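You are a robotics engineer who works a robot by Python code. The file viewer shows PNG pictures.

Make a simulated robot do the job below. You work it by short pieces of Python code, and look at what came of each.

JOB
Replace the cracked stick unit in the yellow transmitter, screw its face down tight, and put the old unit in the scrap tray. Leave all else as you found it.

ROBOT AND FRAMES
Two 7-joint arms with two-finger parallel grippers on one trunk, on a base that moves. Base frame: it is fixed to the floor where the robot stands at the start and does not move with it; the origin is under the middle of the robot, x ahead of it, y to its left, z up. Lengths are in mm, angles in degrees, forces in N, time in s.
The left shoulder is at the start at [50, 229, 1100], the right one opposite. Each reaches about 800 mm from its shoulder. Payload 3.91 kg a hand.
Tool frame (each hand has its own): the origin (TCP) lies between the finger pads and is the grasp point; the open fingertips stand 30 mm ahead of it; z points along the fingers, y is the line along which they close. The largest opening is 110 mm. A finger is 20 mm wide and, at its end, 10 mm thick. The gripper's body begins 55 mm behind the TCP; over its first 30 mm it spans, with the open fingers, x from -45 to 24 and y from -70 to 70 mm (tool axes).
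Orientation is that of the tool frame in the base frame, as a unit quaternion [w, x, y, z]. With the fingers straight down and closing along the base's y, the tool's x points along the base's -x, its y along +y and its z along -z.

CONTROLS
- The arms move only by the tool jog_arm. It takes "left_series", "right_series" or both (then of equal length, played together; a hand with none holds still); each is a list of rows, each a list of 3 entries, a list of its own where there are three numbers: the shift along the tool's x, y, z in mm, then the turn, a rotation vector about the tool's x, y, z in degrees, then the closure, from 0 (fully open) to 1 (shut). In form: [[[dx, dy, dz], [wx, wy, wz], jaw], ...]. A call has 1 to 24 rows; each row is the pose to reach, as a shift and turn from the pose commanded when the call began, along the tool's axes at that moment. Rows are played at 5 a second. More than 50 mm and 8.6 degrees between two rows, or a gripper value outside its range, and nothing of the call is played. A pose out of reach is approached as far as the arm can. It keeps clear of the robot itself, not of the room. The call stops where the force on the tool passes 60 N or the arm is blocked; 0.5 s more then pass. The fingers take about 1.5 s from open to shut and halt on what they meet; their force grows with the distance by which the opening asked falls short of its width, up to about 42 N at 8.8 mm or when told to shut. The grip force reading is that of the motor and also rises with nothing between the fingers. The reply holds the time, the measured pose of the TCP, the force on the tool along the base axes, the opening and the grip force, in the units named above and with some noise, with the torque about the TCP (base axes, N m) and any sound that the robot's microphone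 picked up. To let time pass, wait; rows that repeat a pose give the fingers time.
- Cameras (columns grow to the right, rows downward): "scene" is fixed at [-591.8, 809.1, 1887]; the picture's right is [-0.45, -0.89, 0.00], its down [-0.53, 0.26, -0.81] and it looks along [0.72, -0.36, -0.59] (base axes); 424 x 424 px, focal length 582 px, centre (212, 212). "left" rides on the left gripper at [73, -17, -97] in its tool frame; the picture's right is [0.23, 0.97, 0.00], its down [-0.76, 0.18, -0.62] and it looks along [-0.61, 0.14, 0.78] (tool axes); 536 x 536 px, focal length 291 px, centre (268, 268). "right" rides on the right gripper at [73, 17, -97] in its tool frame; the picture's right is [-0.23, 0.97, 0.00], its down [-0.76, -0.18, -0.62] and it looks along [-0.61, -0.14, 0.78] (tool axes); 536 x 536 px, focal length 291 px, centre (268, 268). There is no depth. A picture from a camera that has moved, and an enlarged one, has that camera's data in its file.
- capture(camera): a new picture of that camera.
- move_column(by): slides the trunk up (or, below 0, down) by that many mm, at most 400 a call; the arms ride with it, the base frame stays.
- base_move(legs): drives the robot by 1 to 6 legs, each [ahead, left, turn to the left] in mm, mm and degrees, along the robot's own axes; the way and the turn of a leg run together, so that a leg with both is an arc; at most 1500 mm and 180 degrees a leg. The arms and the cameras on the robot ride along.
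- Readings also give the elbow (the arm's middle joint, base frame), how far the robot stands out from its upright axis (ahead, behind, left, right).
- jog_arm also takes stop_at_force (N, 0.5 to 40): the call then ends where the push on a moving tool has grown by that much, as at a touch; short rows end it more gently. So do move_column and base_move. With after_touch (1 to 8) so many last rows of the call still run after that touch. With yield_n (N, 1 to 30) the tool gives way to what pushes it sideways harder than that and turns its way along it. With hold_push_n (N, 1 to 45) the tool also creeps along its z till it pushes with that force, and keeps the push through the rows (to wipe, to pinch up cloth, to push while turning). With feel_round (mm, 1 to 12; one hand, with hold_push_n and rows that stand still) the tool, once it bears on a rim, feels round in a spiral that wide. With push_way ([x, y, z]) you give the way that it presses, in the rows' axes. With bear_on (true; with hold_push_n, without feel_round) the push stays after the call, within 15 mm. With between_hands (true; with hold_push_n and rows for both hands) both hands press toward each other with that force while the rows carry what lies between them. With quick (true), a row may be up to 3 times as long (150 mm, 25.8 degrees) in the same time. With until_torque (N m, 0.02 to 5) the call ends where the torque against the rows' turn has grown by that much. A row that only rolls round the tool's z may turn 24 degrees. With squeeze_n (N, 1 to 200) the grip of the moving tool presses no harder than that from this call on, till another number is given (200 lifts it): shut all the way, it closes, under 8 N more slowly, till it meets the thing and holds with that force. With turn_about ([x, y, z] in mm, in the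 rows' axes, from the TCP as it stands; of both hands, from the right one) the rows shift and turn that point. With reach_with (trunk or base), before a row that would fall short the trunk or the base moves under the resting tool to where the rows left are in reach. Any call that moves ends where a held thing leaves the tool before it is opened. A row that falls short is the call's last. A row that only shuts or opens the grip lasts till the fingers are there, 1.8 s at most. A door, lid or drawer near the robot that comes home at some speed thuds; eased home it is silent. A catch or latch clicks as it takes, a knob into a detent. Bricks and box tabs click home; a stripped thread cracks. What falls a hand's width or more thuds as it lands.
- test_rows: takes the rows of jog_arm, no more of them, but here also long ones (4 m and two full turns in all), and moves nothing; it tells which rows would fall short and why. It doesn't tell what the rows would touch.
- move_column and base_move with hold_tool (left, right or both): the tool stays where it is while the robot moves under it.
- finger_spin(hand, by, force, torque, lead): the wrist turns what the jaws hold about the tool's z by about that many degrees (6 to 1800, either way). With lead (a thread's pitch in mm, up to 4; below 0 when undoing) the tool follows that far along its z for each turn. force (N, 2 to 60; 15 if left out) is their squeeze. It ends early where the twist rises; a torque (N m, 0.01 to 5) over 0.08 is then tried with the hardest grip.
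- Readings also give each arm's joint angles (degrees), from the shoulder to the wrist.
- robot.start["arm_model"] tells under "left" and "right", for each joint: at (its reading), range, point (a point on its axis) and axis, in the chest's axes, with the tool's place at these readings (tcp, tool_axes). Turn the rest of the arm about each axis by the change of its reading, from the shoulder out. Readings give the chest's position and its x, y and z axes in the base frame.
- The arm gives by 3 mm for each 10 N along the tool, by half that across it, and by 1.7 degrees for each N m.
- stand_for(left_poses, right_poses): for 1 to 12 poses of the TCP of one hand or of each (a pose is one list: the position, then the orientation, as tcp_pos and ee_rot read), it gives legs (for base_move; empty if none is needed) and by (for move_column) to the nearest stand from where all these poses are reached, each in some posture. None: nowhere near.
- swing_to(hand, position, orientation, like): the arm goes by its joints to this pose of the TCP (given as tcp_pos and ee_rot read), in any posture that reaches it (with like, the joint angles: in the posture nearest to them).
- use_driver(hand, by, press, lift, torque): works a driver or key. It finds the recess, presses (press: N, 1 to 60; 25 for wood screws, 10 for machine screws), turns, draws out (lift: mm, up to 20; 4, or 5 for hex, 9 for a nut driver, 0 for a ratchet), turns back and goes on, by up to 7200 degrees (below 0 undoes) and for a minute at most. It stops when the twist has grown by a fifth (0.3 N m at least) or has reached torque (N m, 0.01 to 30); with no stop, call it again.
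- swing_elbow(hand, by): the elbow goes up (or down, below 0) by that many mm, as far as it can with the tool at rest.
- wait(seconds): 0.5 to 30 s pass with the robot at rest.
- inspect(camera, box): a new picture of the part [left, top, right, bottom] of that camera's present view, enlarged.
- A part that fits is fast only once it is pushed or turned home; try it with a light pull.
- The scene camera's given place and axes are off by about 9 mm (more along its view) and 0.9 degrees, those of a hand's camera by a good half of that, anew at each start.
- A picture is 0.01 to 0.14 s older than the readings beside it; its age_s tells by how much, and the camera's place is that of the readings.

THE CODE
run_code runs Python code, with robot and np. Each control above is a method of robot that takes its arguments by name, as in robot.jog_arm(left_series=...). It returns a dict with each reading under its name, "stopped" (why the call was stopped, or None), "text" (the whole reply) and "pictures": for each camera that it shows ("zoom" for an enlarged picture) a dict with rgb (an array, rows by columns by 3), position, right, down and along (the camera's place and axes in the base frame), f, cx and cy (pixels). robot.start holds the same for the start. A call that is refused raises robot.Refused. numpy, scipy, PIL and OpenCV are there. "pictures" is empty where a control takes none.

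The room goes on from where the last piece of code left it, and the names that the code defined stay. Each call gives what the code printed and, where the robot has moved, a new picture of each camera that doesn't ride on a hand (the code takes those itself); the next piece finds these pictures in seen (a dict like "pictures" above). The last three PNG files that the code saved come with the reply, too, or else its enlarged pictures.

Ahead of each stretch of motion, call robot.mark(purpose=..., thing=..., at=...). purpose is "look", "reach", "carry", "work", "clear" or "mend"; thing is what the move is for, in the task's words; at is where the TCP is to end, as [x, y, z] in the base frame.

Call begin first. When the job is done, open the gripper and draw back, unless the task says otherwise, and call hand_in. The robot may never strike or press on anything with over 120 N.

Request:
begin()

```text
The code runs in /workdir/runs/start0.
time_s: 0.0
left_tcp_pos: [389.9, 421.5, 1063.5]
left_ee_rot: [0.0, -0.001, 1.0, 0.0]
left_force: [-0.5, 0.3, 1.0]
left_ft_torque: [0.02, -0.02, -0.03]
left_finger_gap: 109.9
left_gripper_force: 0.1
left_joint angles: [-14.7, 115.0, 24.4, 100.5, 115.2, -93.1, 19.8]
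left_elbow: [104.8, 507.0, 1228.9]
right_tcp_pos: [282.6, 57.9, 1052.6]
right_ee_rot: [0.0, -0.001, 1.0, 0.0]
right_force: [1.0, -0.2, 0.2]
right_ft_torque: [-0.03, -0.03, 0.02]
right_finger_gap: 110.0
right_gripper_force: 0.0
right_joint angles: [95.0, 0.5, -67.2, 107.0, -78.0, 110.1, -70.4]
right_elbow: [359.6, -211.0, 1134.3]
trunk travel left (down, up): [-320.0, 183.0]
robot x, y, heading: [1.3, -0.4, -0.3]
stands out: [435.0, 295.0, 575.0, 295.0]
chest position: [-0.0, -0.6, 1099.1]
chest axes: [[1.0, 0.0, 0.0], [0.0, 1.0, 0.0], [0.0, 0.0, 1.0]]
at 0 s; pictures: scene
```

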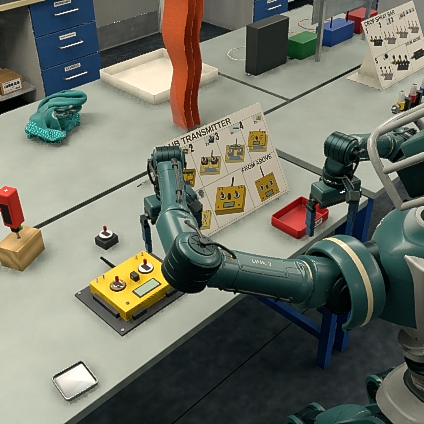

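```python
from PIL import Image
import json
def save(p,name,scale=1):
    im=Image.fromarray(p['rgb'])
    if scale!=1: im=im.resize((int(im.width*scale),int(im.height*scale)),Image.LANCZOS)
    im.save(name)
print(robot.start.keys())
print(robot.start['arm_model'])
r=robot.inspect(camera='scene',box=[150,90,300,240]); save(r['pictures']['zoom'],'a.png'); print(r['text'])
r=robot.capture(camera='left'); save(r['pictures']['left'],'b.png',1.5)
r=robot.capture(camera='right'); save(r['pictures']['right'],'c.png',1.5)
print(r['pictures']['right'].keys())
```

```text
dict_keys(['stopped', 'text', 'time_s', 'left_tcp_pos', 'left_ee_rot', 'left_force', 'left_ft_torque', 'left_finger_gap', 'left_gripper_force', 'left_joint angles', 'left_elbow', 'right_tcp_pos', 'right_ee_rot', 'right_force', 'right_ft_torque', 'right_finger_gap', 'right_gripper_force', 'right_joint angles', 'right_elbow', 'trunk travel left (down, up)', 'robot x, y, heading', 'stands out', 'chest position', 'chest axes', 'pictures', 'arm_model'])
{'left': {'at': [-14.68, 114.99, 24.36, 100.5, 115.2, -93.1, 19.76], 'range': [[-66.0, 170.0], [-23.0, 147.0], [-147.0, 147.0], [2.0, 144.0], [-164.0, 164.0], [-115.0, 115.0], [-172.0, 172.0]], 'point': [[50.0, 164.6, 0.0], [50.0, 229.0, 0.0], [60.0, 313.3, 38.0], [102.7, 506.5, 129.3], [198.6, 491.4, 143.0], [390.4, 422.7, 154.1], [390.4, 422.8, 99.1]], 'axis': [[0.0, -1.0, 0.0], [0.9673, 0.0, -0.2535], [-0.1071, -0.9064, -0.4087], [0.1898, 0.3848, -0.9033], [-0.9401, 0.3365, -0.0541], [-0.337, -0.9415, -0.0005], [-0.0002, -0.0004, 1.0]], 'slides': [False, False, False, False, False, False, False], 'tcp': [390.4, 422.8, -35.9], 'tool_axes': [[-1.0, -0.0012, -0.0002], [-0.0012, 1.0, 0.0004], [0.0002, 0.0004, -1.0]]}, 'right': {'at': [94.97, 0.53, -67.23, 107.01, -77.96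, 110.13, -70.37], 'range': [[-66.0, 170.0], [-23.0, 147.0], [-147.0, 147.0], [2.0, 144.0], [-164.0, 164.0], [-115.0, 115.0], [-172.0, 172.0]], 'point': [[50.0, -164.6, 0.0], [50.0, -229.0, 0.0], [142.6, -229.9, 8.1], [358.3, -213.4, 34.6], [347.0, -123.3, 71.5], [282.6, 57.1, 141.7], [282.6, 57.1, 86.7]], 'axis': [[0.0, -1.0, 0.0], [0.0866, 0.0, -0.9962], [0.9962, -0.0092, 0.0866], [-0.0834, -0.3871, 0.9183], [-0.3153, 0.8844, 0.3441], [-0.9419, -0.3359, 0.0001], [-0.0001, 0.0, -1.0]], 'slides': [False, False, False, False, False, False, False], 'tcp': [282.6, 57.1, -48.3], 'tool_axes': [[-1.0, 0.0001, 0.0001], [0.0001, 1.0, 0.0], [-0.0001, 0.0, -1.0]]}}
2.83 times; it has an f, cx and cy of its own
dict_keys(['position', 'right', 'down', 'along', 'f', 'cx', 'cy', 'age_s', 'rgb'])
at 0 s; pictures: a.png, b.png, c.png
```

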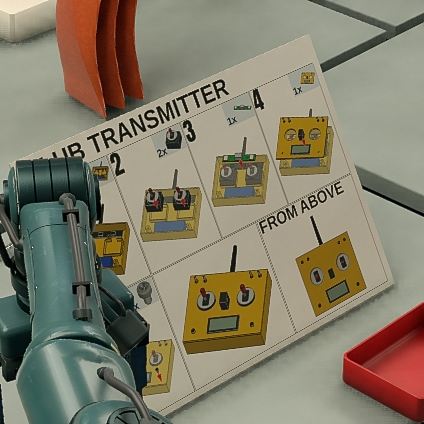

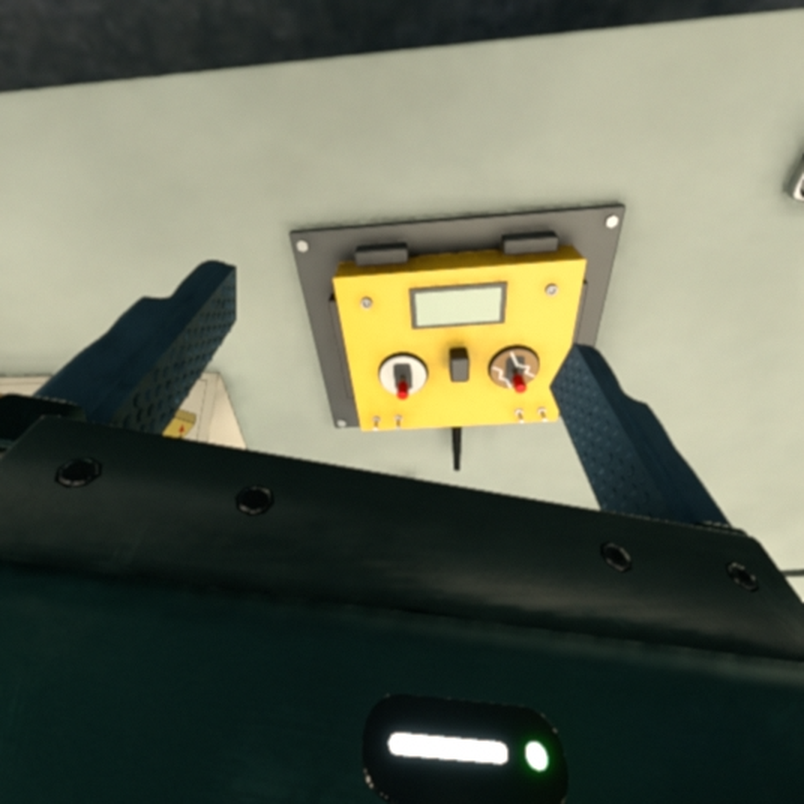

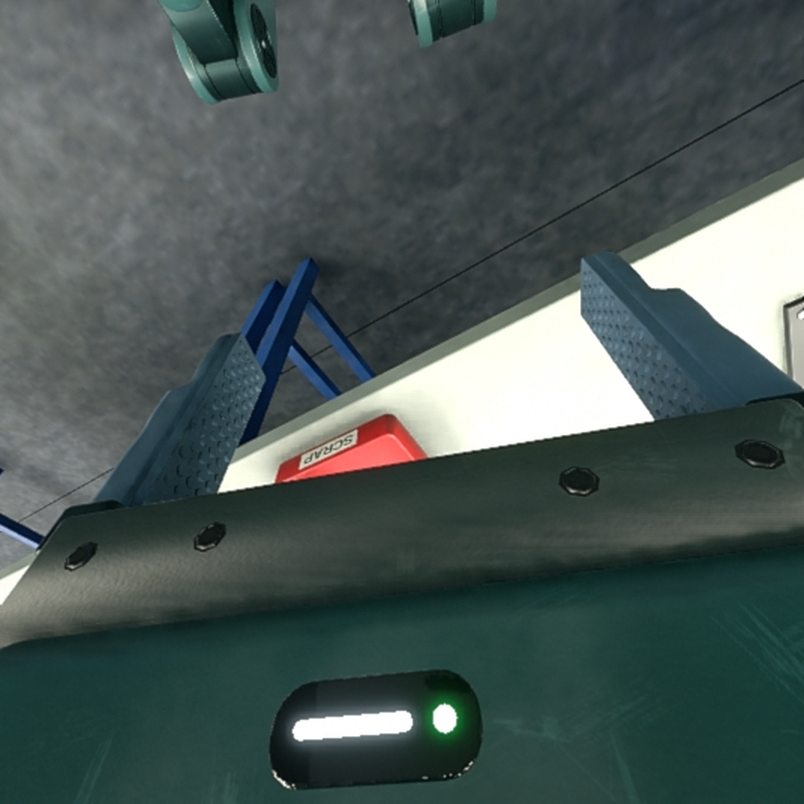

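```python
def zoom(cam,box,name=None,scale=2):
    r=robot.inspect(camera=cam,box=box); p=r['pictures']['zoom']
    if name: save(p,name,scale)
    return p
def mosaic(ps,name,cols=2,scale=1.5):
    ims=[Image.fromarray(p['rgb']) if isinstance(p,dict) else p for p in ps]
    ims=[im.resize((int(im.width*scale),int(im.height*scale)),Image.LANCZOS) for im in ims]
    w=max(i.width for i in ims);h=max(i.height for i in ims)
    M=Image.new('RGB',(w*cols,h*((len(ims)+cols-1)//cols)))
    for k,i in enumerate(ims): M.paste(i,((k%cols)*w,(k//cols)*h))
    M.save(name)
mosaic([zoom('scene',b) for b in ([175,130,230,185],[220,110,275,165],[185,180,240,235],[230,165,285,220])],'a.png')
mosaic([zoom('scene',b) for b in ([75,240,175,340],[0,180,95,275],[80,215,130,265],[45,350,110,415])],'b.png')
zl=zoom('left',[180,110,430,360],'c.png',2)
```

```text
at 0 s; pictures: a.png, b.png, c.png
```

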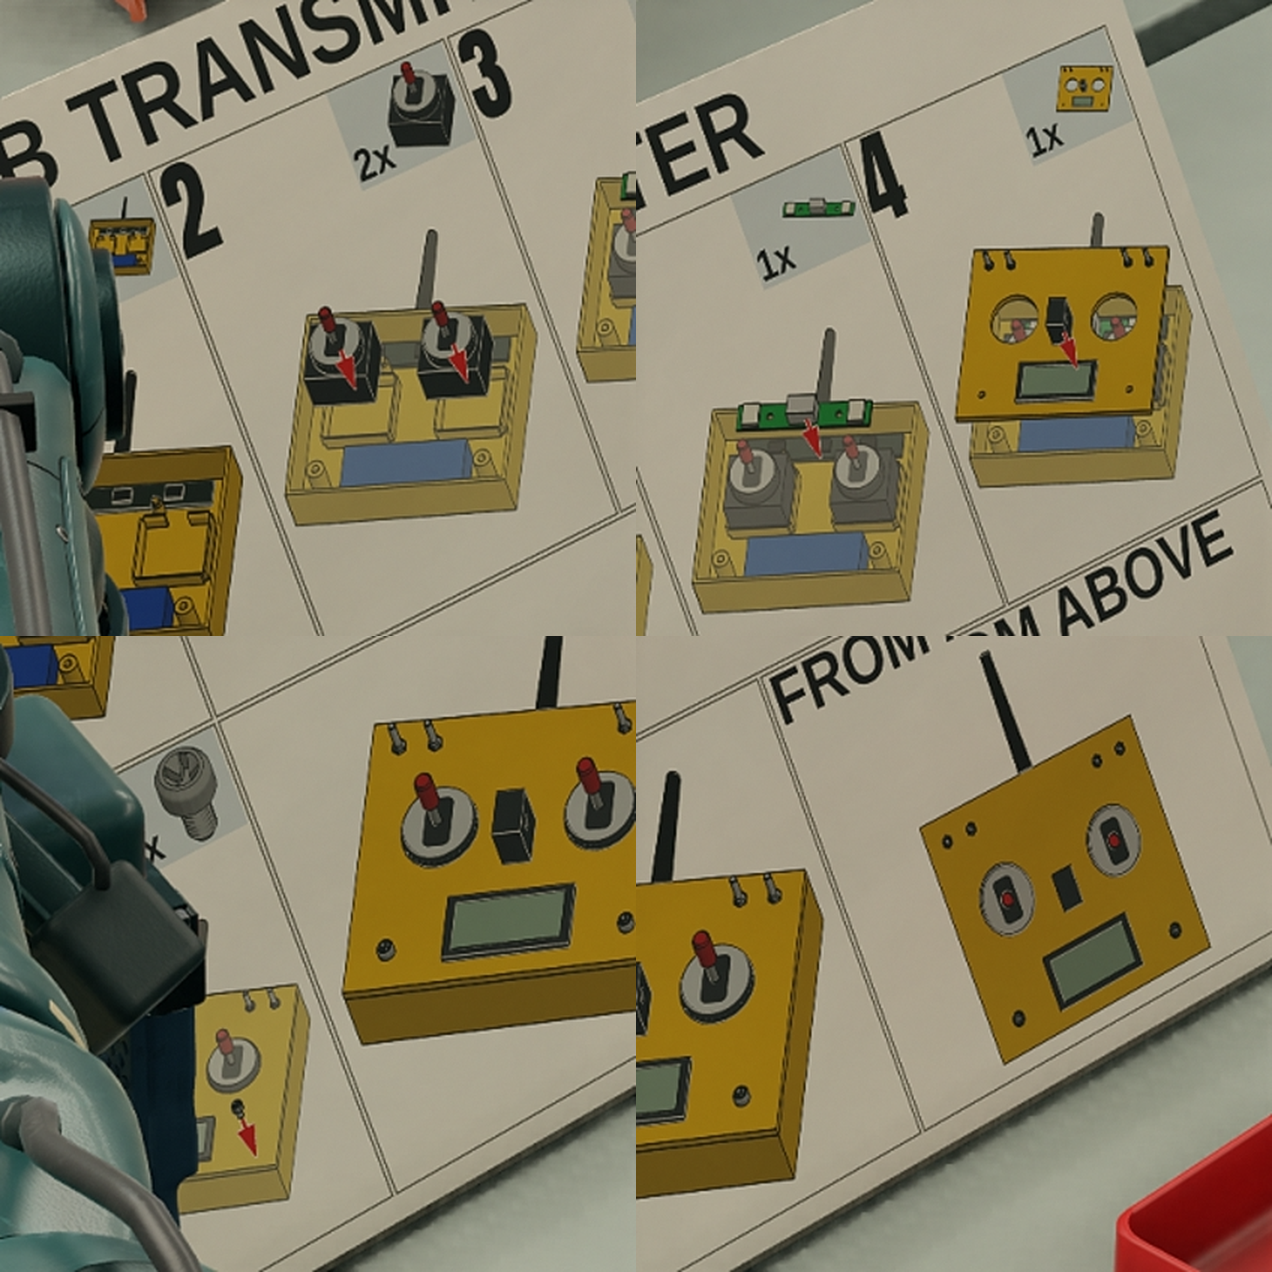

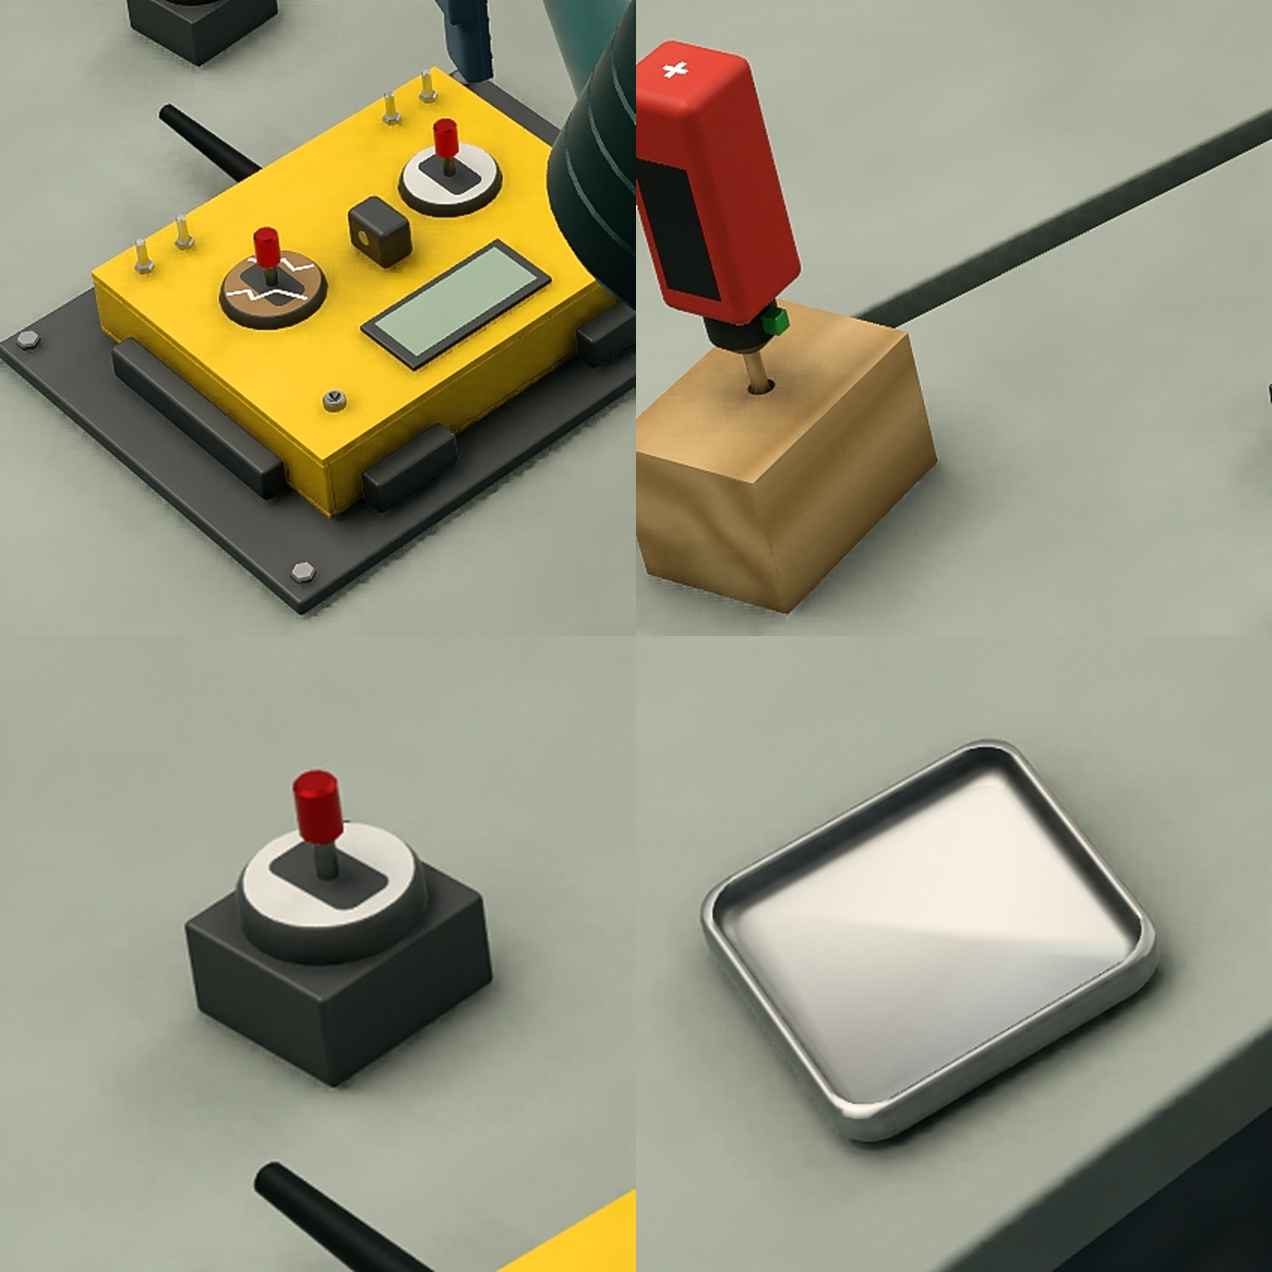

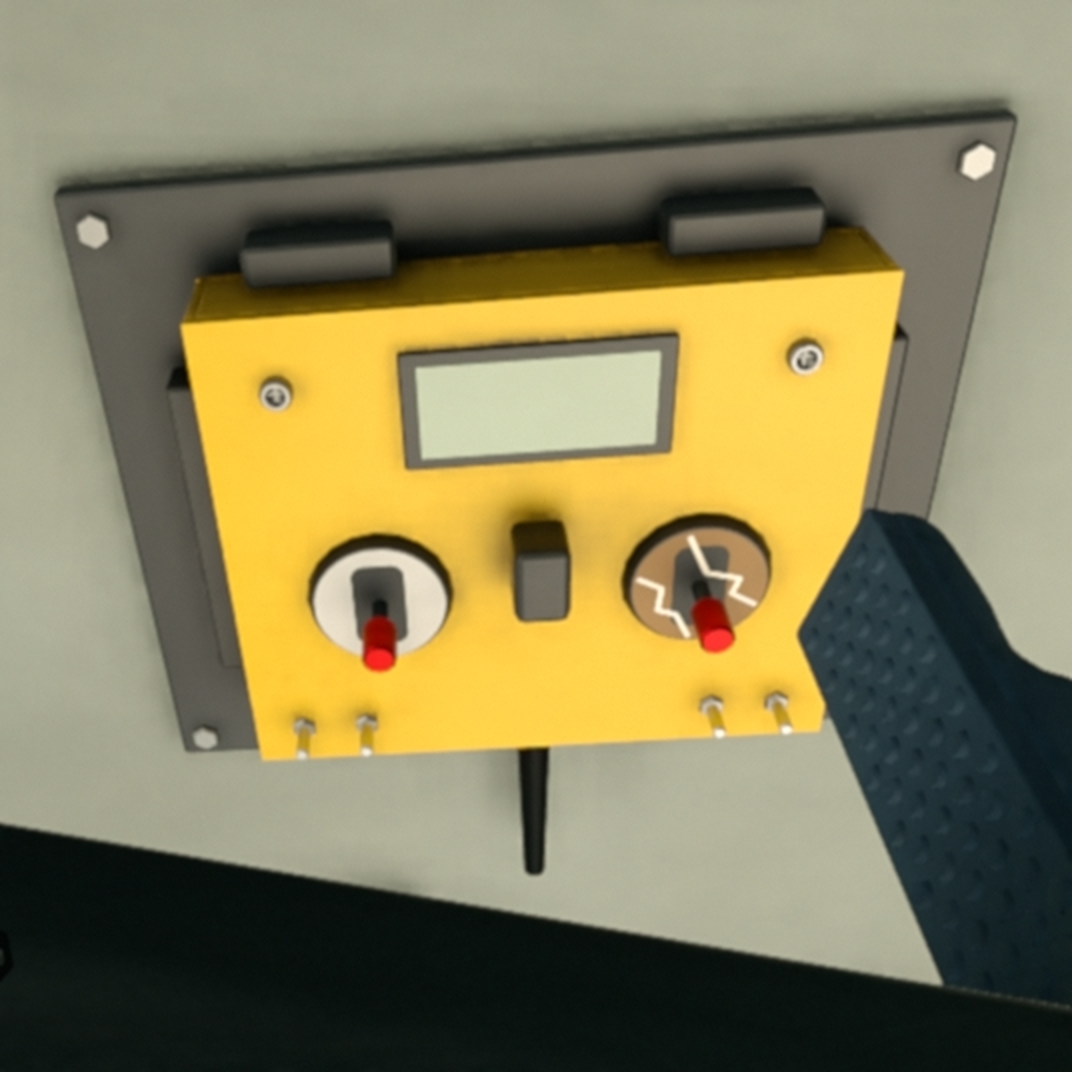

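```python
ps=[zoom('scene',b) for b in ([0,180,60,240],[0,215,50,265],[180,160,210,190],[222,138,250,166])]
mosaic(ps,'a.png')
mosaic([zoom('scene',b) for b in ([0,0,212,212],[212,0,424,212],[0,212,212,424],[212,150,424,362])],'b.png')
mosaic([zoom('scene',b) for b in ([228,120,244,136],[196,148,226,178],[202,130,218,146],[245,126,273,154])],'c.png')
for k,v in ps[0].items():
    if k!='rgb': print(k,v)
print({k:v for k,v in zl.items() if k!='rgb'})
```

```text
position [-591.8  809.1 1887. ]
right [-0.4473 -0.8944  0.    ]
down [-0.5293  0.2647 -0.8061]
along [ 0.721  -0.3606 -0.5918]
f 4116.1
cx 1498.1
cy 226.1
age_s 0.055
{'position': array([ 317.1,  405.2, 1161.6]), 'right': array([-2.279e-01,  9.737e-01,  9.000e-04]), 'down': array([0.7615, 0.1776, 0.6233]), 'along': array([ 0.6068,  0.1426, -0.782 ]), 'f': 623.0, 'cx': 188.7, 'cy': 338.8, 'age_s': 0.034}
at 0 s; pictures: a.png, b.png, c.png
```

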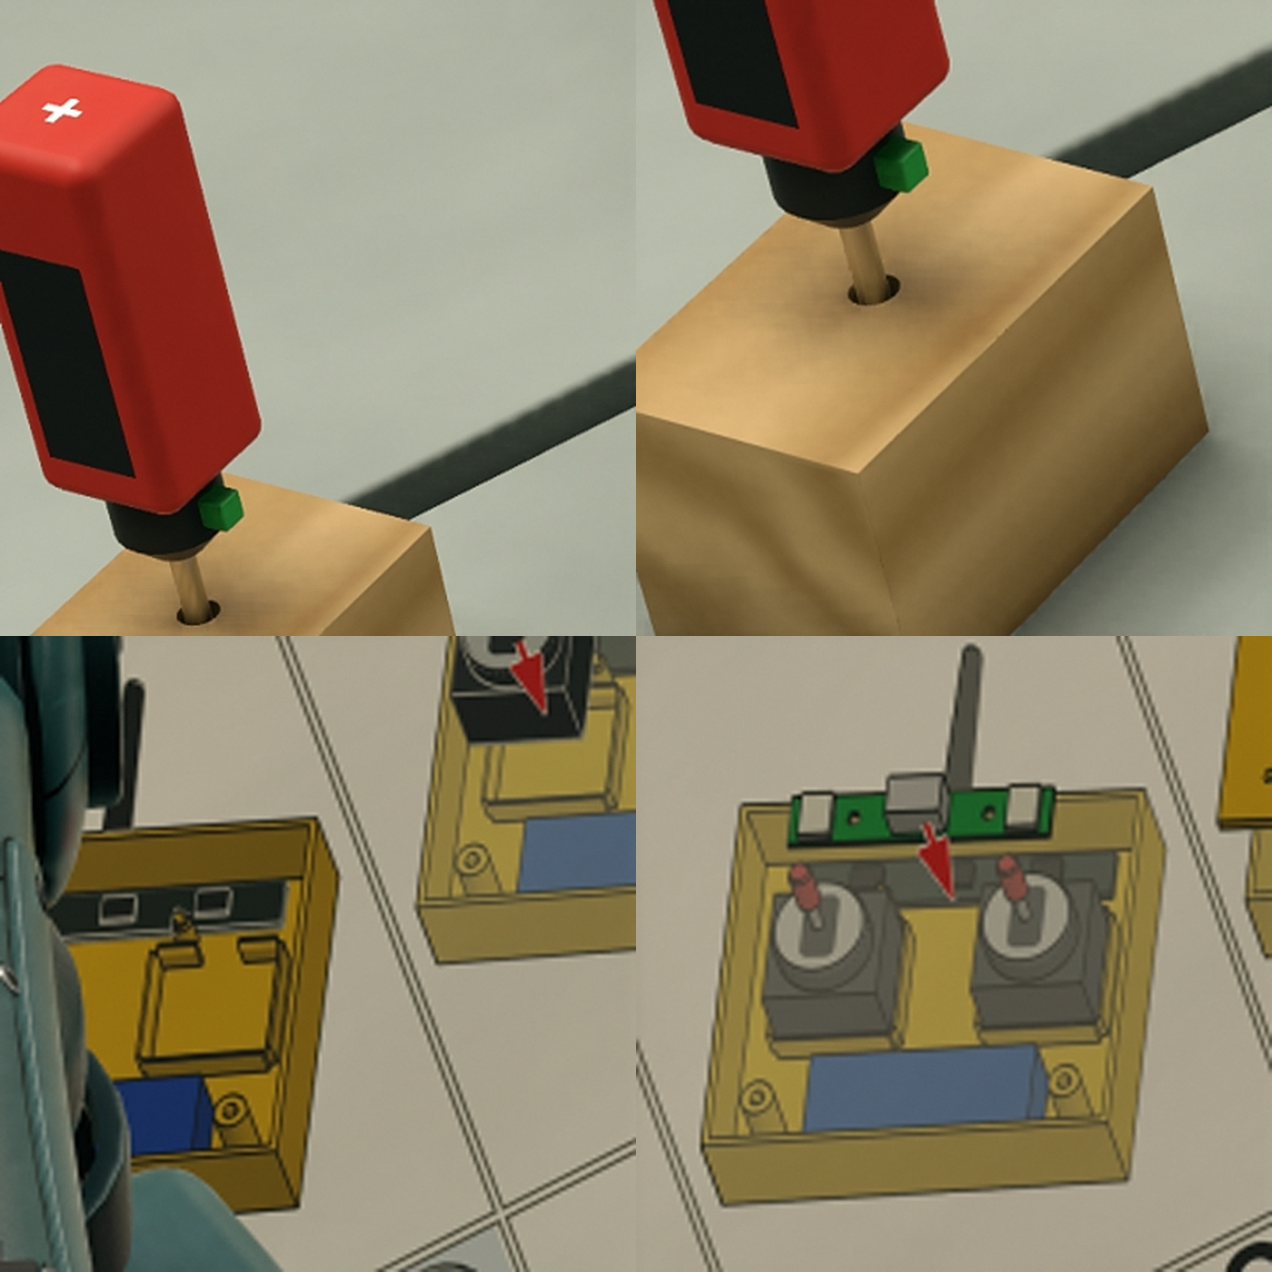

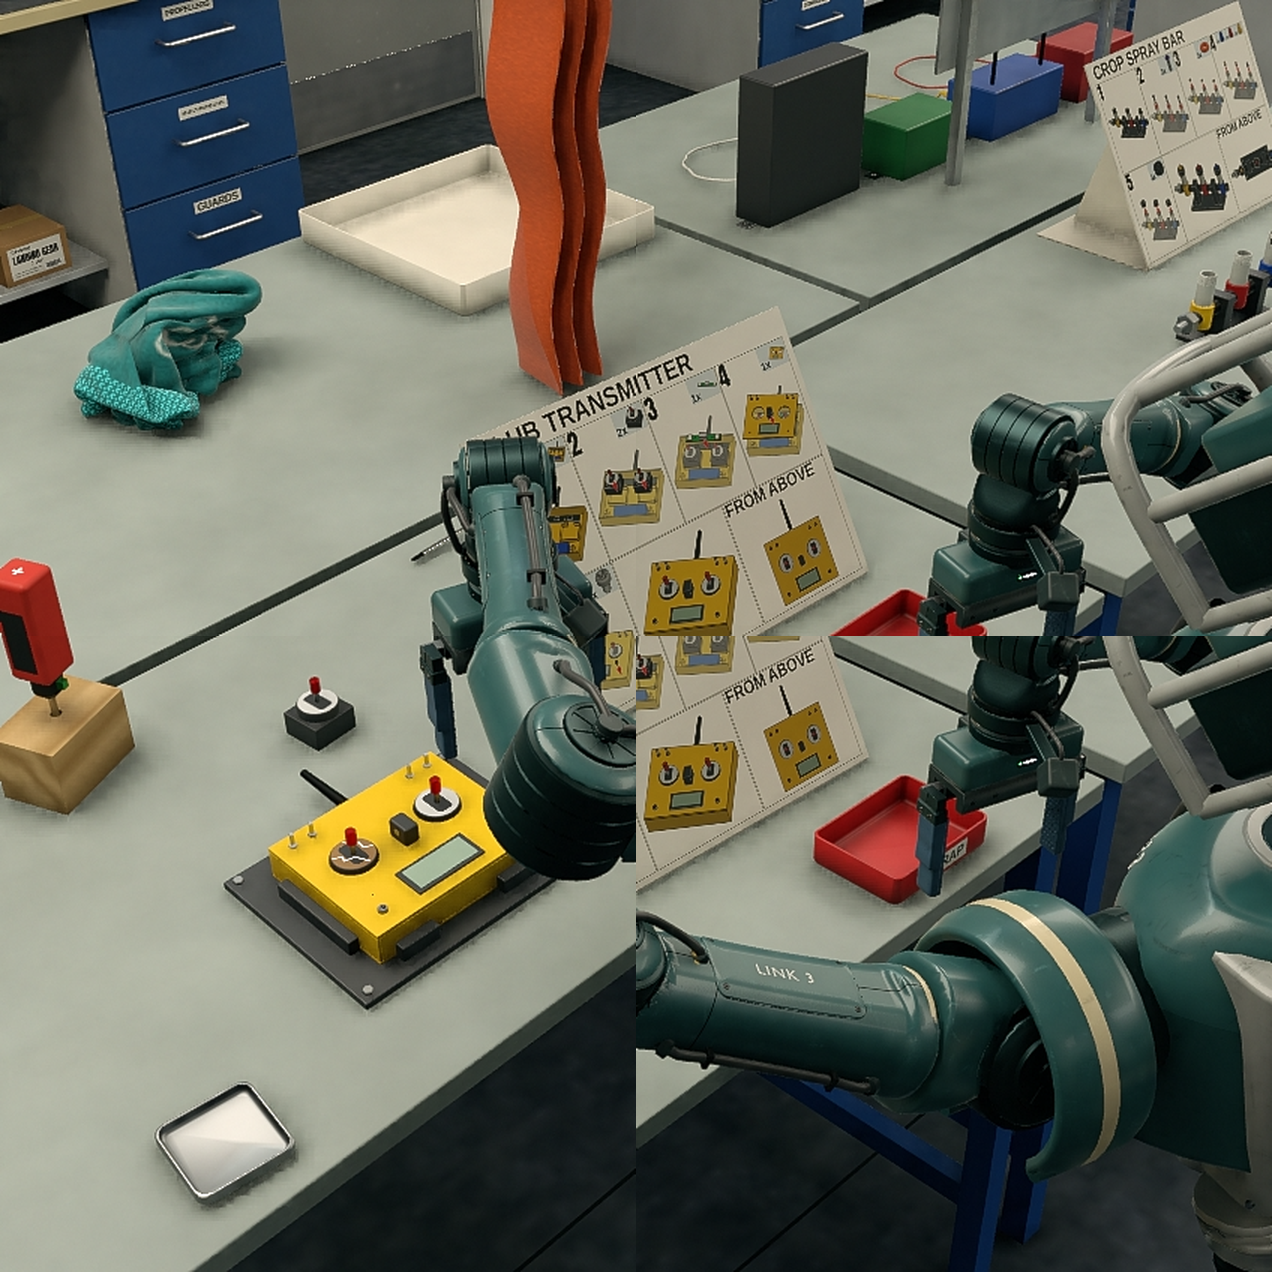

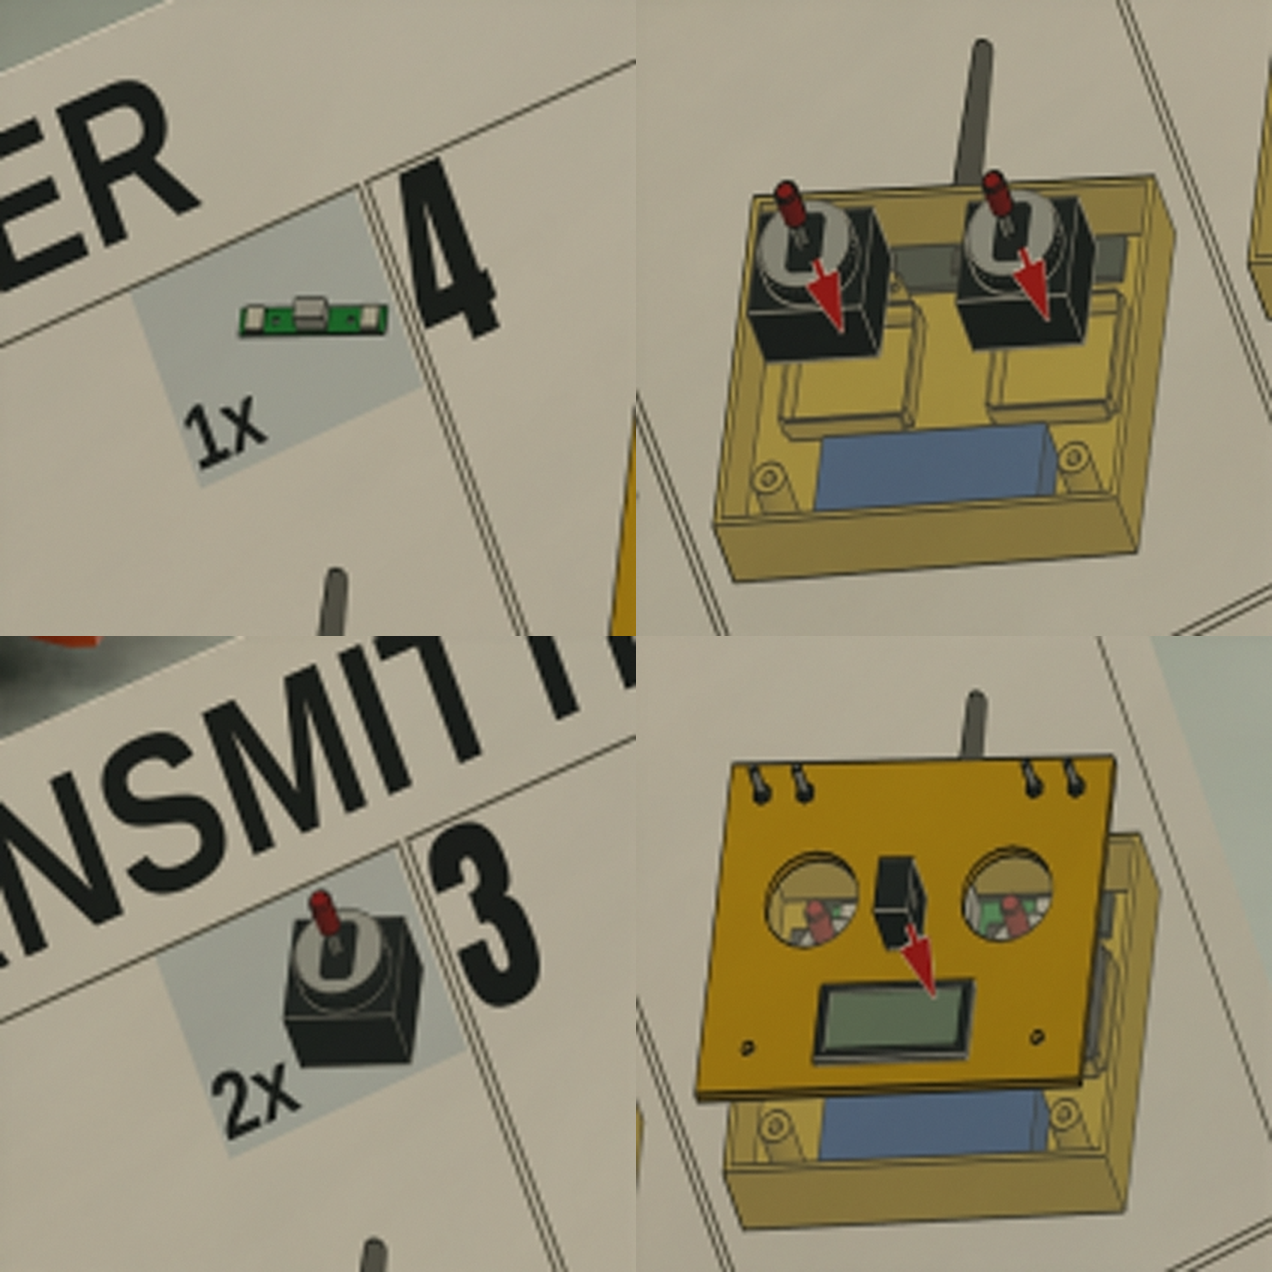

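```python
from scipy.spatial.transform import Rotation as Rot
np.set_printoptions(precision=2,suppress=True,linewidth=150)
def ray(p,u,v,s=1):
    d=np.array(p['along'])+np.array(p['right'])*(u/s-p['cx'])/p['f']+np.array(p['down'])*(v/s-p['cy'])/p['f']
    return np.array(p['position'],float),d/np.linalg.norm(d)
def tri(*rays):
    A=np.zeros((3,3));b=np.zeros(3)
    for o,d in rays:
        M=np.eye(3)-np.outer(d,d);A+=M;b+=M@o
    x=np.linalg.solve(A,b)
    return x,[round(float(np.linalg.norm(np.cross(x-o,d))),2) for o,d in rays]
def onz(r,z):
    o,d=r; return o+d*(z-o[2])/d[2]
def proj(p,X,s=1):
    d=np.array(X)-p['position']; return np.array([p['cx']+p['f']*(d@p['right'])/(d@p['along']),p['cy']+p['f']*(d@p['down'])/(d@p['along'])])*s
zs=zoom('scene',[75,240,175,340])
pairs={'screwL':((335,399),(806,357)),'boltNL':((303,571),(978,161)),'NL':((329,459),(903,270)),'FL':((92,272),(822,731)),'FR':((435,67),(262,760)),'knobL':((265,233),(716,638)),'knobR':((445,124),(379,658)),'ant':((165,111),(534,872)),'plateNL':((301,608),(1015,117))}
for k,(a,b) in pairs.items(): print(k,*tri(ray(zs,*a,1.5),ray(zl,*b,2)))
S0=robot.start['pictures']['scene']
```

```text
screwL [419.49 539.47 860.79] [4.54, 4.54]
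boltNL [371.52 573.51 827.79] [5.22, 5.22]
NL [393.06 552.6  859.07] [5.57, 5.57]
FL [534.49 600.76 859.16] [5.24, 5.24]
FR [590.97 430.22 858.  ] [3.2, 3.2]
knobL [490.11 539.14 889.33] [3.54, 3.54]
knobR [517.58 451.93 890.29] [2.9, 2.9]
ant [634.14 538.95 843.79] [4.6, 4.6]
plateNL [360.19 579.53 821.92] [5.89, 5.89]
at 0 s; pictures: 026_zoom.png
```

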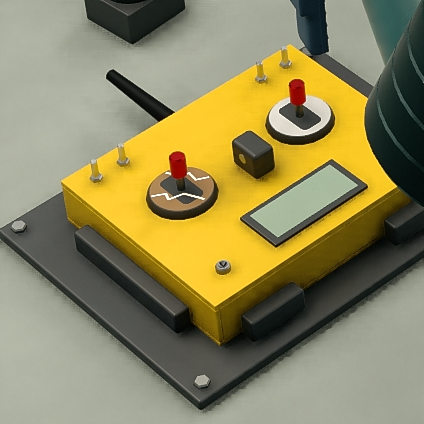

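```python
zd=zoom('scene',[0,180,95,275]); zu=zoom('scene',[80,215,130,265]); zt=zoom('scene',[45,350,110,415])
TZ=817
for n,(u,v) in {'blk near':(788-636,612),'blk right':(937-636,460),'blk left':(648-636,573)}.items(): print(n,onz(ray(zd,u,v,1.5),TZ))
def height(r,xy):
    o,d=r; t=((np.array(xy[:2])-o[:2])@d[:2])/(d[:2]@d[:2]); return o+t*d
b=onz(ray(zd,788-636,612,1.5),TZ); t=height(ray(zd,752-636,483,1.5),b); print('top',t)
h=onz(ray(zd,761-636,386,1.5),t[2]); print('hole',h)
print('driver top',height(ray(zd,676-636,70,1.5),h))
print('neck bottom',height(ray(zd,748-636,335,1.5),h))
for n,(u,v) in {'unit near':(335,1086-636),'unit right':(493,980-636),'unit left':(199,1008-636)}.items(): print(n,onz(ray(zu,u,v,1.5),TZ))
b=onz(ray(zu,335,1086-636,1.5),TZ); print(height(ray(zu,324,1000-636,1.5),b))
for n,(u,v) in {'dish c':(930-636,950-636),'d1':(990-636,738-636),'d2':(1162-636,940-636),'d3':(860-636,1120-636),'d4':(697-636,910-636)}.items(): print(n,onz(ray(zt,u,v,1.5),TZ+(2 if n=='dish c' else 10)))
for n,(u,v) in {'scrap':(299,222),'card R':(289,191),'card L':(200,238),'edge1':(72,424),'edge2':(212,315),'edge3':(350,212)}.items(): print(n,onz(ray(S0,u,v),TZ))
print(robot.start['text'])
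mosaic([zd,zu,zt],'a.png',3,1)
```

```text
blk near [697.81 740.97 817.  ]
blk right [766.76 663.55 817.  ]
blk left [747.73 787.48 817.  ]
top [697.86 741.96 885.96]
hole [758.45 726.02 885.96]
driver top [ 758.56  727.94 1042.65]
neck bottom [758.45 726.07 912.47]
unit near [681.23 508.95 817.  ]
unit right [701.09 464.87 817.  ]
unit left [721.38 527.87 817.  ]
[681.18 508.74 841.84]
dish c [275.32 714.85 819.  ]
d1 [321.11 686.43 827.  ]
d2 [248.12 668.07 827.  ]
d3 [231.7  741.71 827.  ]
d4 [303.14 759.7  827.  ]
scrap [547.93 -55.96 817.  ]
card R [ 702.98 -119.5   817.  ]
card L [612.52 246.03 817.  ]
edge1 [176.83 749.51 817.  ]
edge2 [322.39 351.87 817.  ]
edge3 [ 520.2  -225.99  817.  ]
time_s: 0.0
left_tcp_pos: [389.9, 421.5, 1063.5]
left_ee_rot: [0.0, -0.001, 1.0, 0.0]
left_force: [-0.5, 0.3, 1.0]
left_ft_torque: [0.02, -0.02, -0.03]
left_finger_gap: 109.9
left_gripper_force: 0.1
left_joint angles: [-14.7, 115.0, 24.4, 100.5, 115.2, -93.1, 19.8]
left_elbow: [104.8, 507.0, 1228.9]
right_tcp_pos: [282.6, 57.9, 1052.6]
right_ee_rot: [0.0, -0.001, 1.0, 0.0]
right_force: [1.0, -0.2, 0.2]
right_ft_torque: [-0.03, -0.03, 0.02]
right_finger_gap: 110.0
right_gripper_force: 0.0
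right_joint angles: [95.0, 0.5, -67.2, 107.0, -78.0, 110.1, -70.4]
right_elbow: [359.6, -211.0, 1134.3]
trunk travel left (down, up): [-320.0, 183.0]
robot x, y, heading: [1.3, -0.4, -0.3]
stands out: [435.0, 295.0, 575.0, 295.0]
chest position: [-0.0, -0.6, 1099.1]
chest axes: [[1.0, 0.0, 0.0], [0.0, 1.0, 0.0], [0.0, 0.0, 1.0]]
at 0 s; pictures: a.png
```

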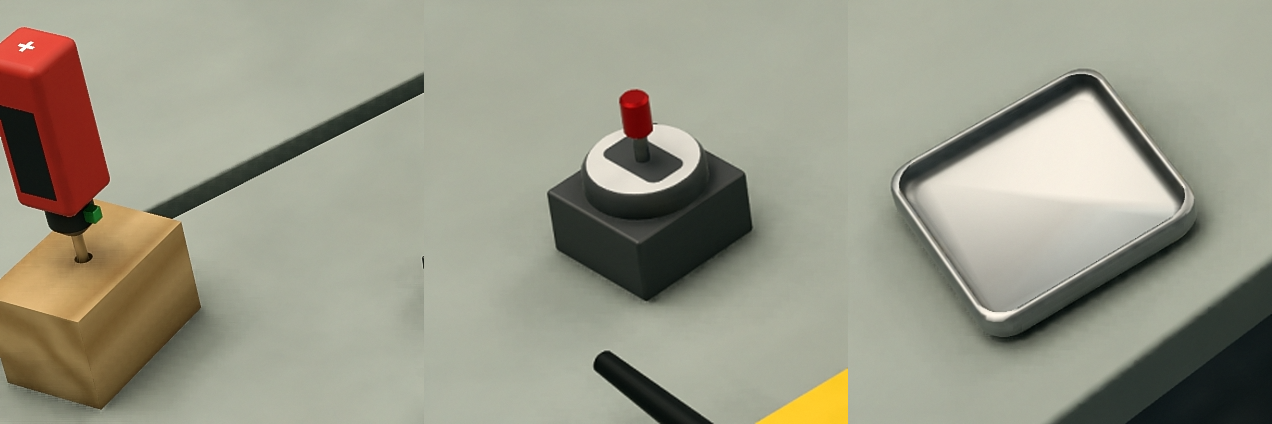

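```python
def Rdown(yaw):
    # fingers down; yaw = heading of the tool's -x (camera on the near side)
    return Rot.from_euler('z',yaw,degrees=True)*Rot.from_quat([0,1,0,0])
def q(R):
    x,y,z,w=R.as_quat(); return [float(w),float(x),float(y),float(z)]
def Rq(qq): return Rot.from_quat([qq[1],qq[2],qq[3],qq[0]])
def pose(p,yaw): return [float(a) for a in p]+q(Rdown(yaw))
print(robot.stand_for(left_poses=[pose([758,726,1015],42),pose([758,726,1100],42)]))
print(robot.stand_for(left_poses=[pose([758,726,1015],42),pose([758,726,1100],42),pose([420,540,1050],19),pose([463,410,1050],19)],right_poses=[pose([711,496,850],24),pose([490,540,870],19),pose([548,-56,870],19)]))
mosaic([zoom('scene',[260,260,424,424]),zoom('scene',[300,100,424,224]),zoom('right',[0,0,330,330]),zoom('scene',[0,215,40,255])],'a.png')
```

```text
{'stopped': None, 'text': 'legs: [[75.0, 450.0, 0.0], [0.0, 0.0, -60.0]]\nby: 100.0', 'legs': [[75.0, 450.0, 0.0], [0.0, 0.0, -60.0]], 'by': 100.0, 'pictures': {}}
{'stopped': None, 'text': 'legs: None\nby: None', 'legs': None, 'by': None, 'pictures': {}}
at 0 s; pictures: scene, a.png
```

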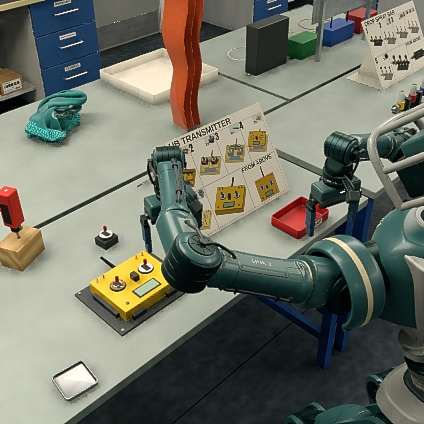

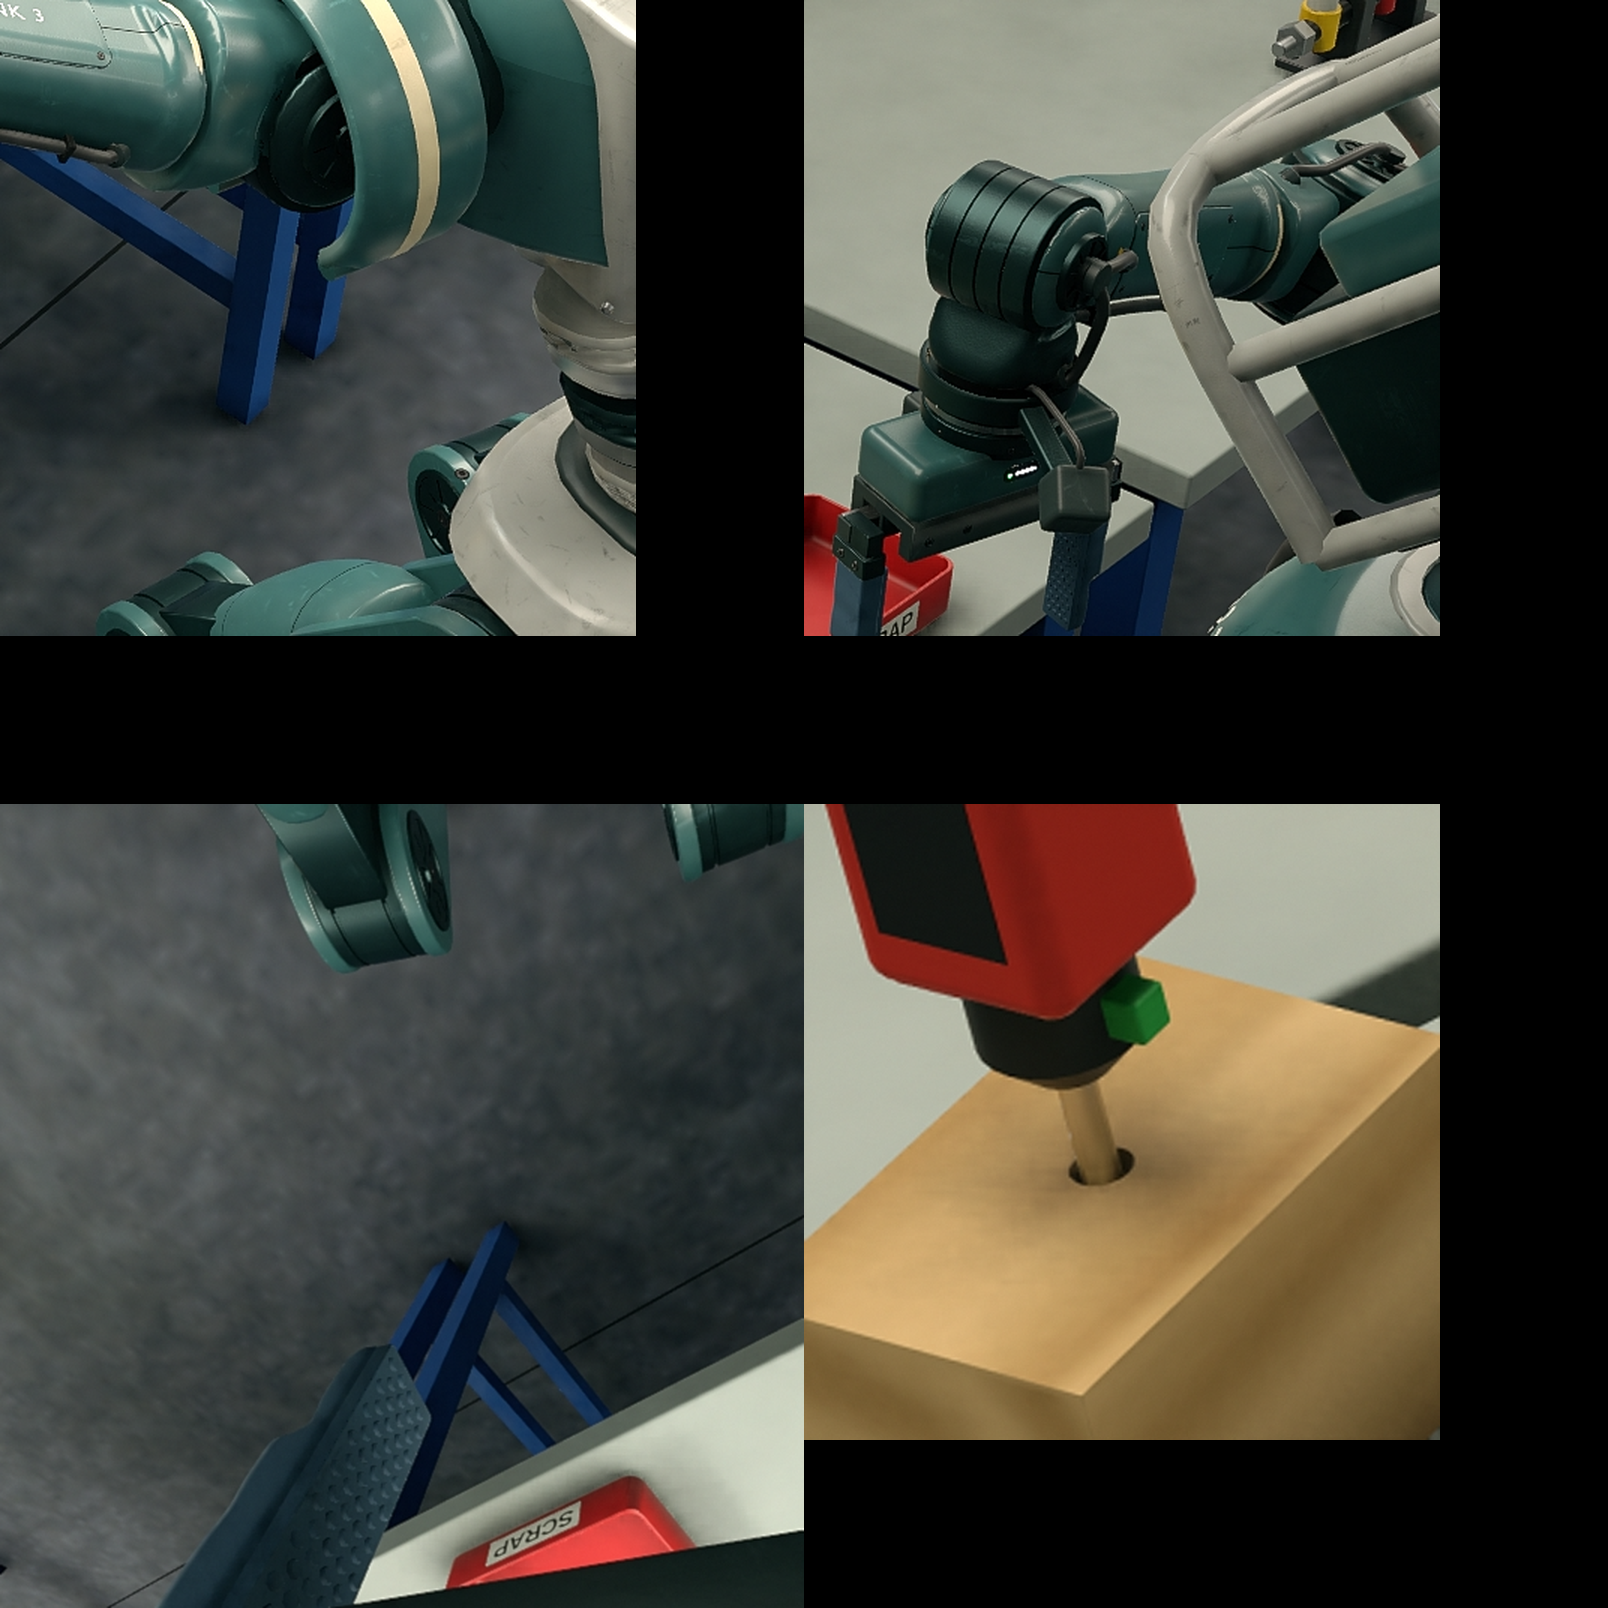

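```python
from scipy.optimize import least_squares
AM=robot.start['arm_model']
def fk(hand,j):
    m=AM[hand]; R=np.eye(3); t=np.zeros(3); pts=[]
    for a,p,j0,jj in zip(m['axis'],m['point'],m['at'],j):
        a=np.array(a);a=a/np.linalg.norm(a);p=np.array(p)
        pts.append(R@p+t)
        Ri=Rot.from_rotvec(a*np.radians(jj-j0)).as_matrix()
        t=t+R@(p-Ri@p); R=R@Ri
    return R@np.array(m['tcp'])+t, R@np.array(m['tool_axes']).T, pts
def ik(hand,P,R,stand,j0=None,w=0.02):
    x,y,h,cz=stand; Rb=Rot.from_euler('z',h,degrees=True)
    Pl=Rb.inv().apply(np.array(P,float)-[x,y,cz]); Rl=(Rb.inv()*R).as_matrix()
    m=AM[hand]; lo,hi=np.array(m['range']).T
    j0=np.clip(np.array(m['at'] if j0 is None else j0,float),lo+2.1,hi-2.1)
    def f(j):
        p,Rr,_=fk(hand,j)
        return np.r_[p-Pl,Rot.from_matrix(Rr@Rl.T).as_rotvec()*300,w*(j-j0)]
    s=least_squares(f,j0,bounds=(lo+2,hi-2))
    el=Rb.apply(fk(hand,s.x)[2][3])+[x,y,cz]
    return s.x,np.linalg.norm(s.fun[:6]),el
TH=19.0
U=np.array([np.cos(np.radians(TH)),np.sin(np.radians(TH)),0]);V=np.array([-U[1],U[0],0]);Z=np.array([0,0,1.])
def uv(u,v,z=0): return U*u+V*v+Z*z
def touv(p): p=np.array(p,float); return np.array([p@U,p@V,p[2]])
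def ony(r,y): o,d=r; return o+d*(y-o[1])/d[1]
for y in (0,60,120): print('pelvis front',ony(ray(S0,376,397),y))
for y in (100,150,200): print('knee',ony(ray(S0,316,416),y))
print('wheel',onz(ray(S0,287,420),60),onz(ray(S0,312,403),60),onz(ray(S0,367,380),60))
print('leg',touv(onz(ray(S0,323,369),0)))
zd2=zoom('scene',[0,180,60,240])
for u,v in ((50,64),(182,90),(76,178),(62,110)): print(onz(ray(zd2,u,v,1.5),1043))
for u,v in ((45,487),(165,518),(263,432)): print(onz(ray(zd2,u,v,1.5),935))
c=onz(ray(S0,289,191),TZ)
print('card',touv(c),[touv(onz(ray(S0,259,102),z)) for z in (1000,1050,1100)],[touv(onz(ray(S0,153,147),z)) for z in (1000,1050,1100)])
for st in [(200,300,-20),(210,290,-20),(210,270,-15),(200,320,-25)]:
    b=uv(st[0],st[1]); 
    for cz in (1099,1160):
        for z in (1015,1110):
            print(st,cz,z,*ik('left',[758,726,z],Rdown(42),(b[0],b[1],st[2],cz)))
```

```text
pelvis front [ 62.04   0.   588.67]
pelvis front [ 13.55  60.   684.95]
pelvis front [-34.93 120.   781.23]
knee [164.04 100.   437.39]
knee [110.75 150.   539.61]
knee [ 57.45 200.   641.82]
wheel [393.53  17.27  60.  ] [ 412.6  -102.89   60.  ] [ 404.1  -348.45   60.  ]
leg [ 442.22 -430.47    0.  ]
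[ 780.41  726.94 1043.  ]
[ 754.28  700.26 1043.  ]
[ 727.39  730.74 1043.  ]
[ 758.51  728.17 1043.  ]
[760.19 754.18 935.  ]
[733.73 729.7  935.  ]
[758.8  700.03 935.  ]
card [ 625.77 -341.85  817.  ] [array([ 884.17, -478.98, 1000.  ]), array([ 817.64, -397.99, 1050.  ]), array([ 751.1 , -317.01, 1100.  ])] [array([ 910.82,  -17.84, 1000.  ]), array([ 842.79,   37.15, 1050.  ]), array([ 774.75,   92.14, 1100.  ])]
(200, 300, -20) 1099 1015 [-52.06 129.32  27.42  44.42 128.11 -86.65  41.58] 0.021612273697041776 [ 457.89  708.08 1210.15]
(200, 300, -20) 1099 1110 [ -53.02  137.16   31.32   24.67  128.62 -101.8    34.04] 0.060415305145899045 [ 471.82  670.24 1226.33]
(200, 300, -20) 1160 1015 [-56.72 127.07  26.81  48.89 128.45 -78.7   42.97] 0.018563405932225274 [ 461.13  715.36 1251.55]
(200, 300, -20) 1160 1110 [-50.89 131.34  28.28  39.91 128.27 -91.44  39.96] 0.026118452959864674 [ 459.13  699.66 1280.  ]
(210, 290, -20) 1099 1015 [-47.65 126.73  25.44  49.87 126.17 -85.79  43.27] 0.01668166200340846 [ 457.64  716.54 1215.18]
(210, 290, -20) 1099 1110 [-46.79 133.74  28.69  34.01 127.32 -99.64  37.21] 0.03376552368580678 [ 466.61  685.64 1237.7 ]
(210, 290, -20) 1160 1015 [-52.59 124.49  24.82  53.91 126.29 -77.87  44.53] 0.014807172330919044 [ 461.76  722.97 1256.42]
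(210, 290, -20) 1160 1110 [-46.22 128.68  26.25  45.91 126.5  -90.41  41.83] 0.019462971438873034 [ 458.12  709.08 1285.87]
(210, 270, -15) 1099 1015 [-55.45 133.18  29.77  42.34 129.71 -86.76  38.89] 0.02429550312451675 [ 459.01  694.4  1209.11]
(210, 270, -15) 1099 1110 [ -57.23  141.56   33.85   19.94  129.87 -102.94   30.44] 0.09005577783776376 [ 477.37  652.98 1220.19]
(210, 270, -15) 1160 1015 [-59.93 131.    29.17  47.01 129.94 -78.83  40.37] 0.020451500395885835 [ 461.73  702.27 1250.49]
(210, 270, -15) 1160 1110 [-54.34 135.19  30.61  37.55 129.85 -91.67  37.2 ] 0.029930143237686606 [ 460.81  685.64 1278.4 ]
(200, 320, -25) 1099 1015 [-43.9  123.07  23.03  50.87 124.03 -86.35  45.65] 0.01520316744733664 [ 457.43  728.59 1212.85]
(200, 320, -25) 1099 1110 [-43.34 130.32  26.46  35.49 125.49 -99.78  39.6 ] 0.030200463249883878 [ 465.25  697.46 1237.53]
(200, 320, -25) 1160 1015 [-48.91 120.64  22.37  54.84 124.24 -78.41  46.88] 0.013698637827865337 [ 461.5   734.76 1254.22]
(200, 320, -25) 1160 1110 [-42.54 125.14  23.89  46.99 124.42 -90.89  44.2 ] 0.017690029962595923 [ 457.78  721.07 1283.96]
at 0 s; pictures: 037_zoom.png
```

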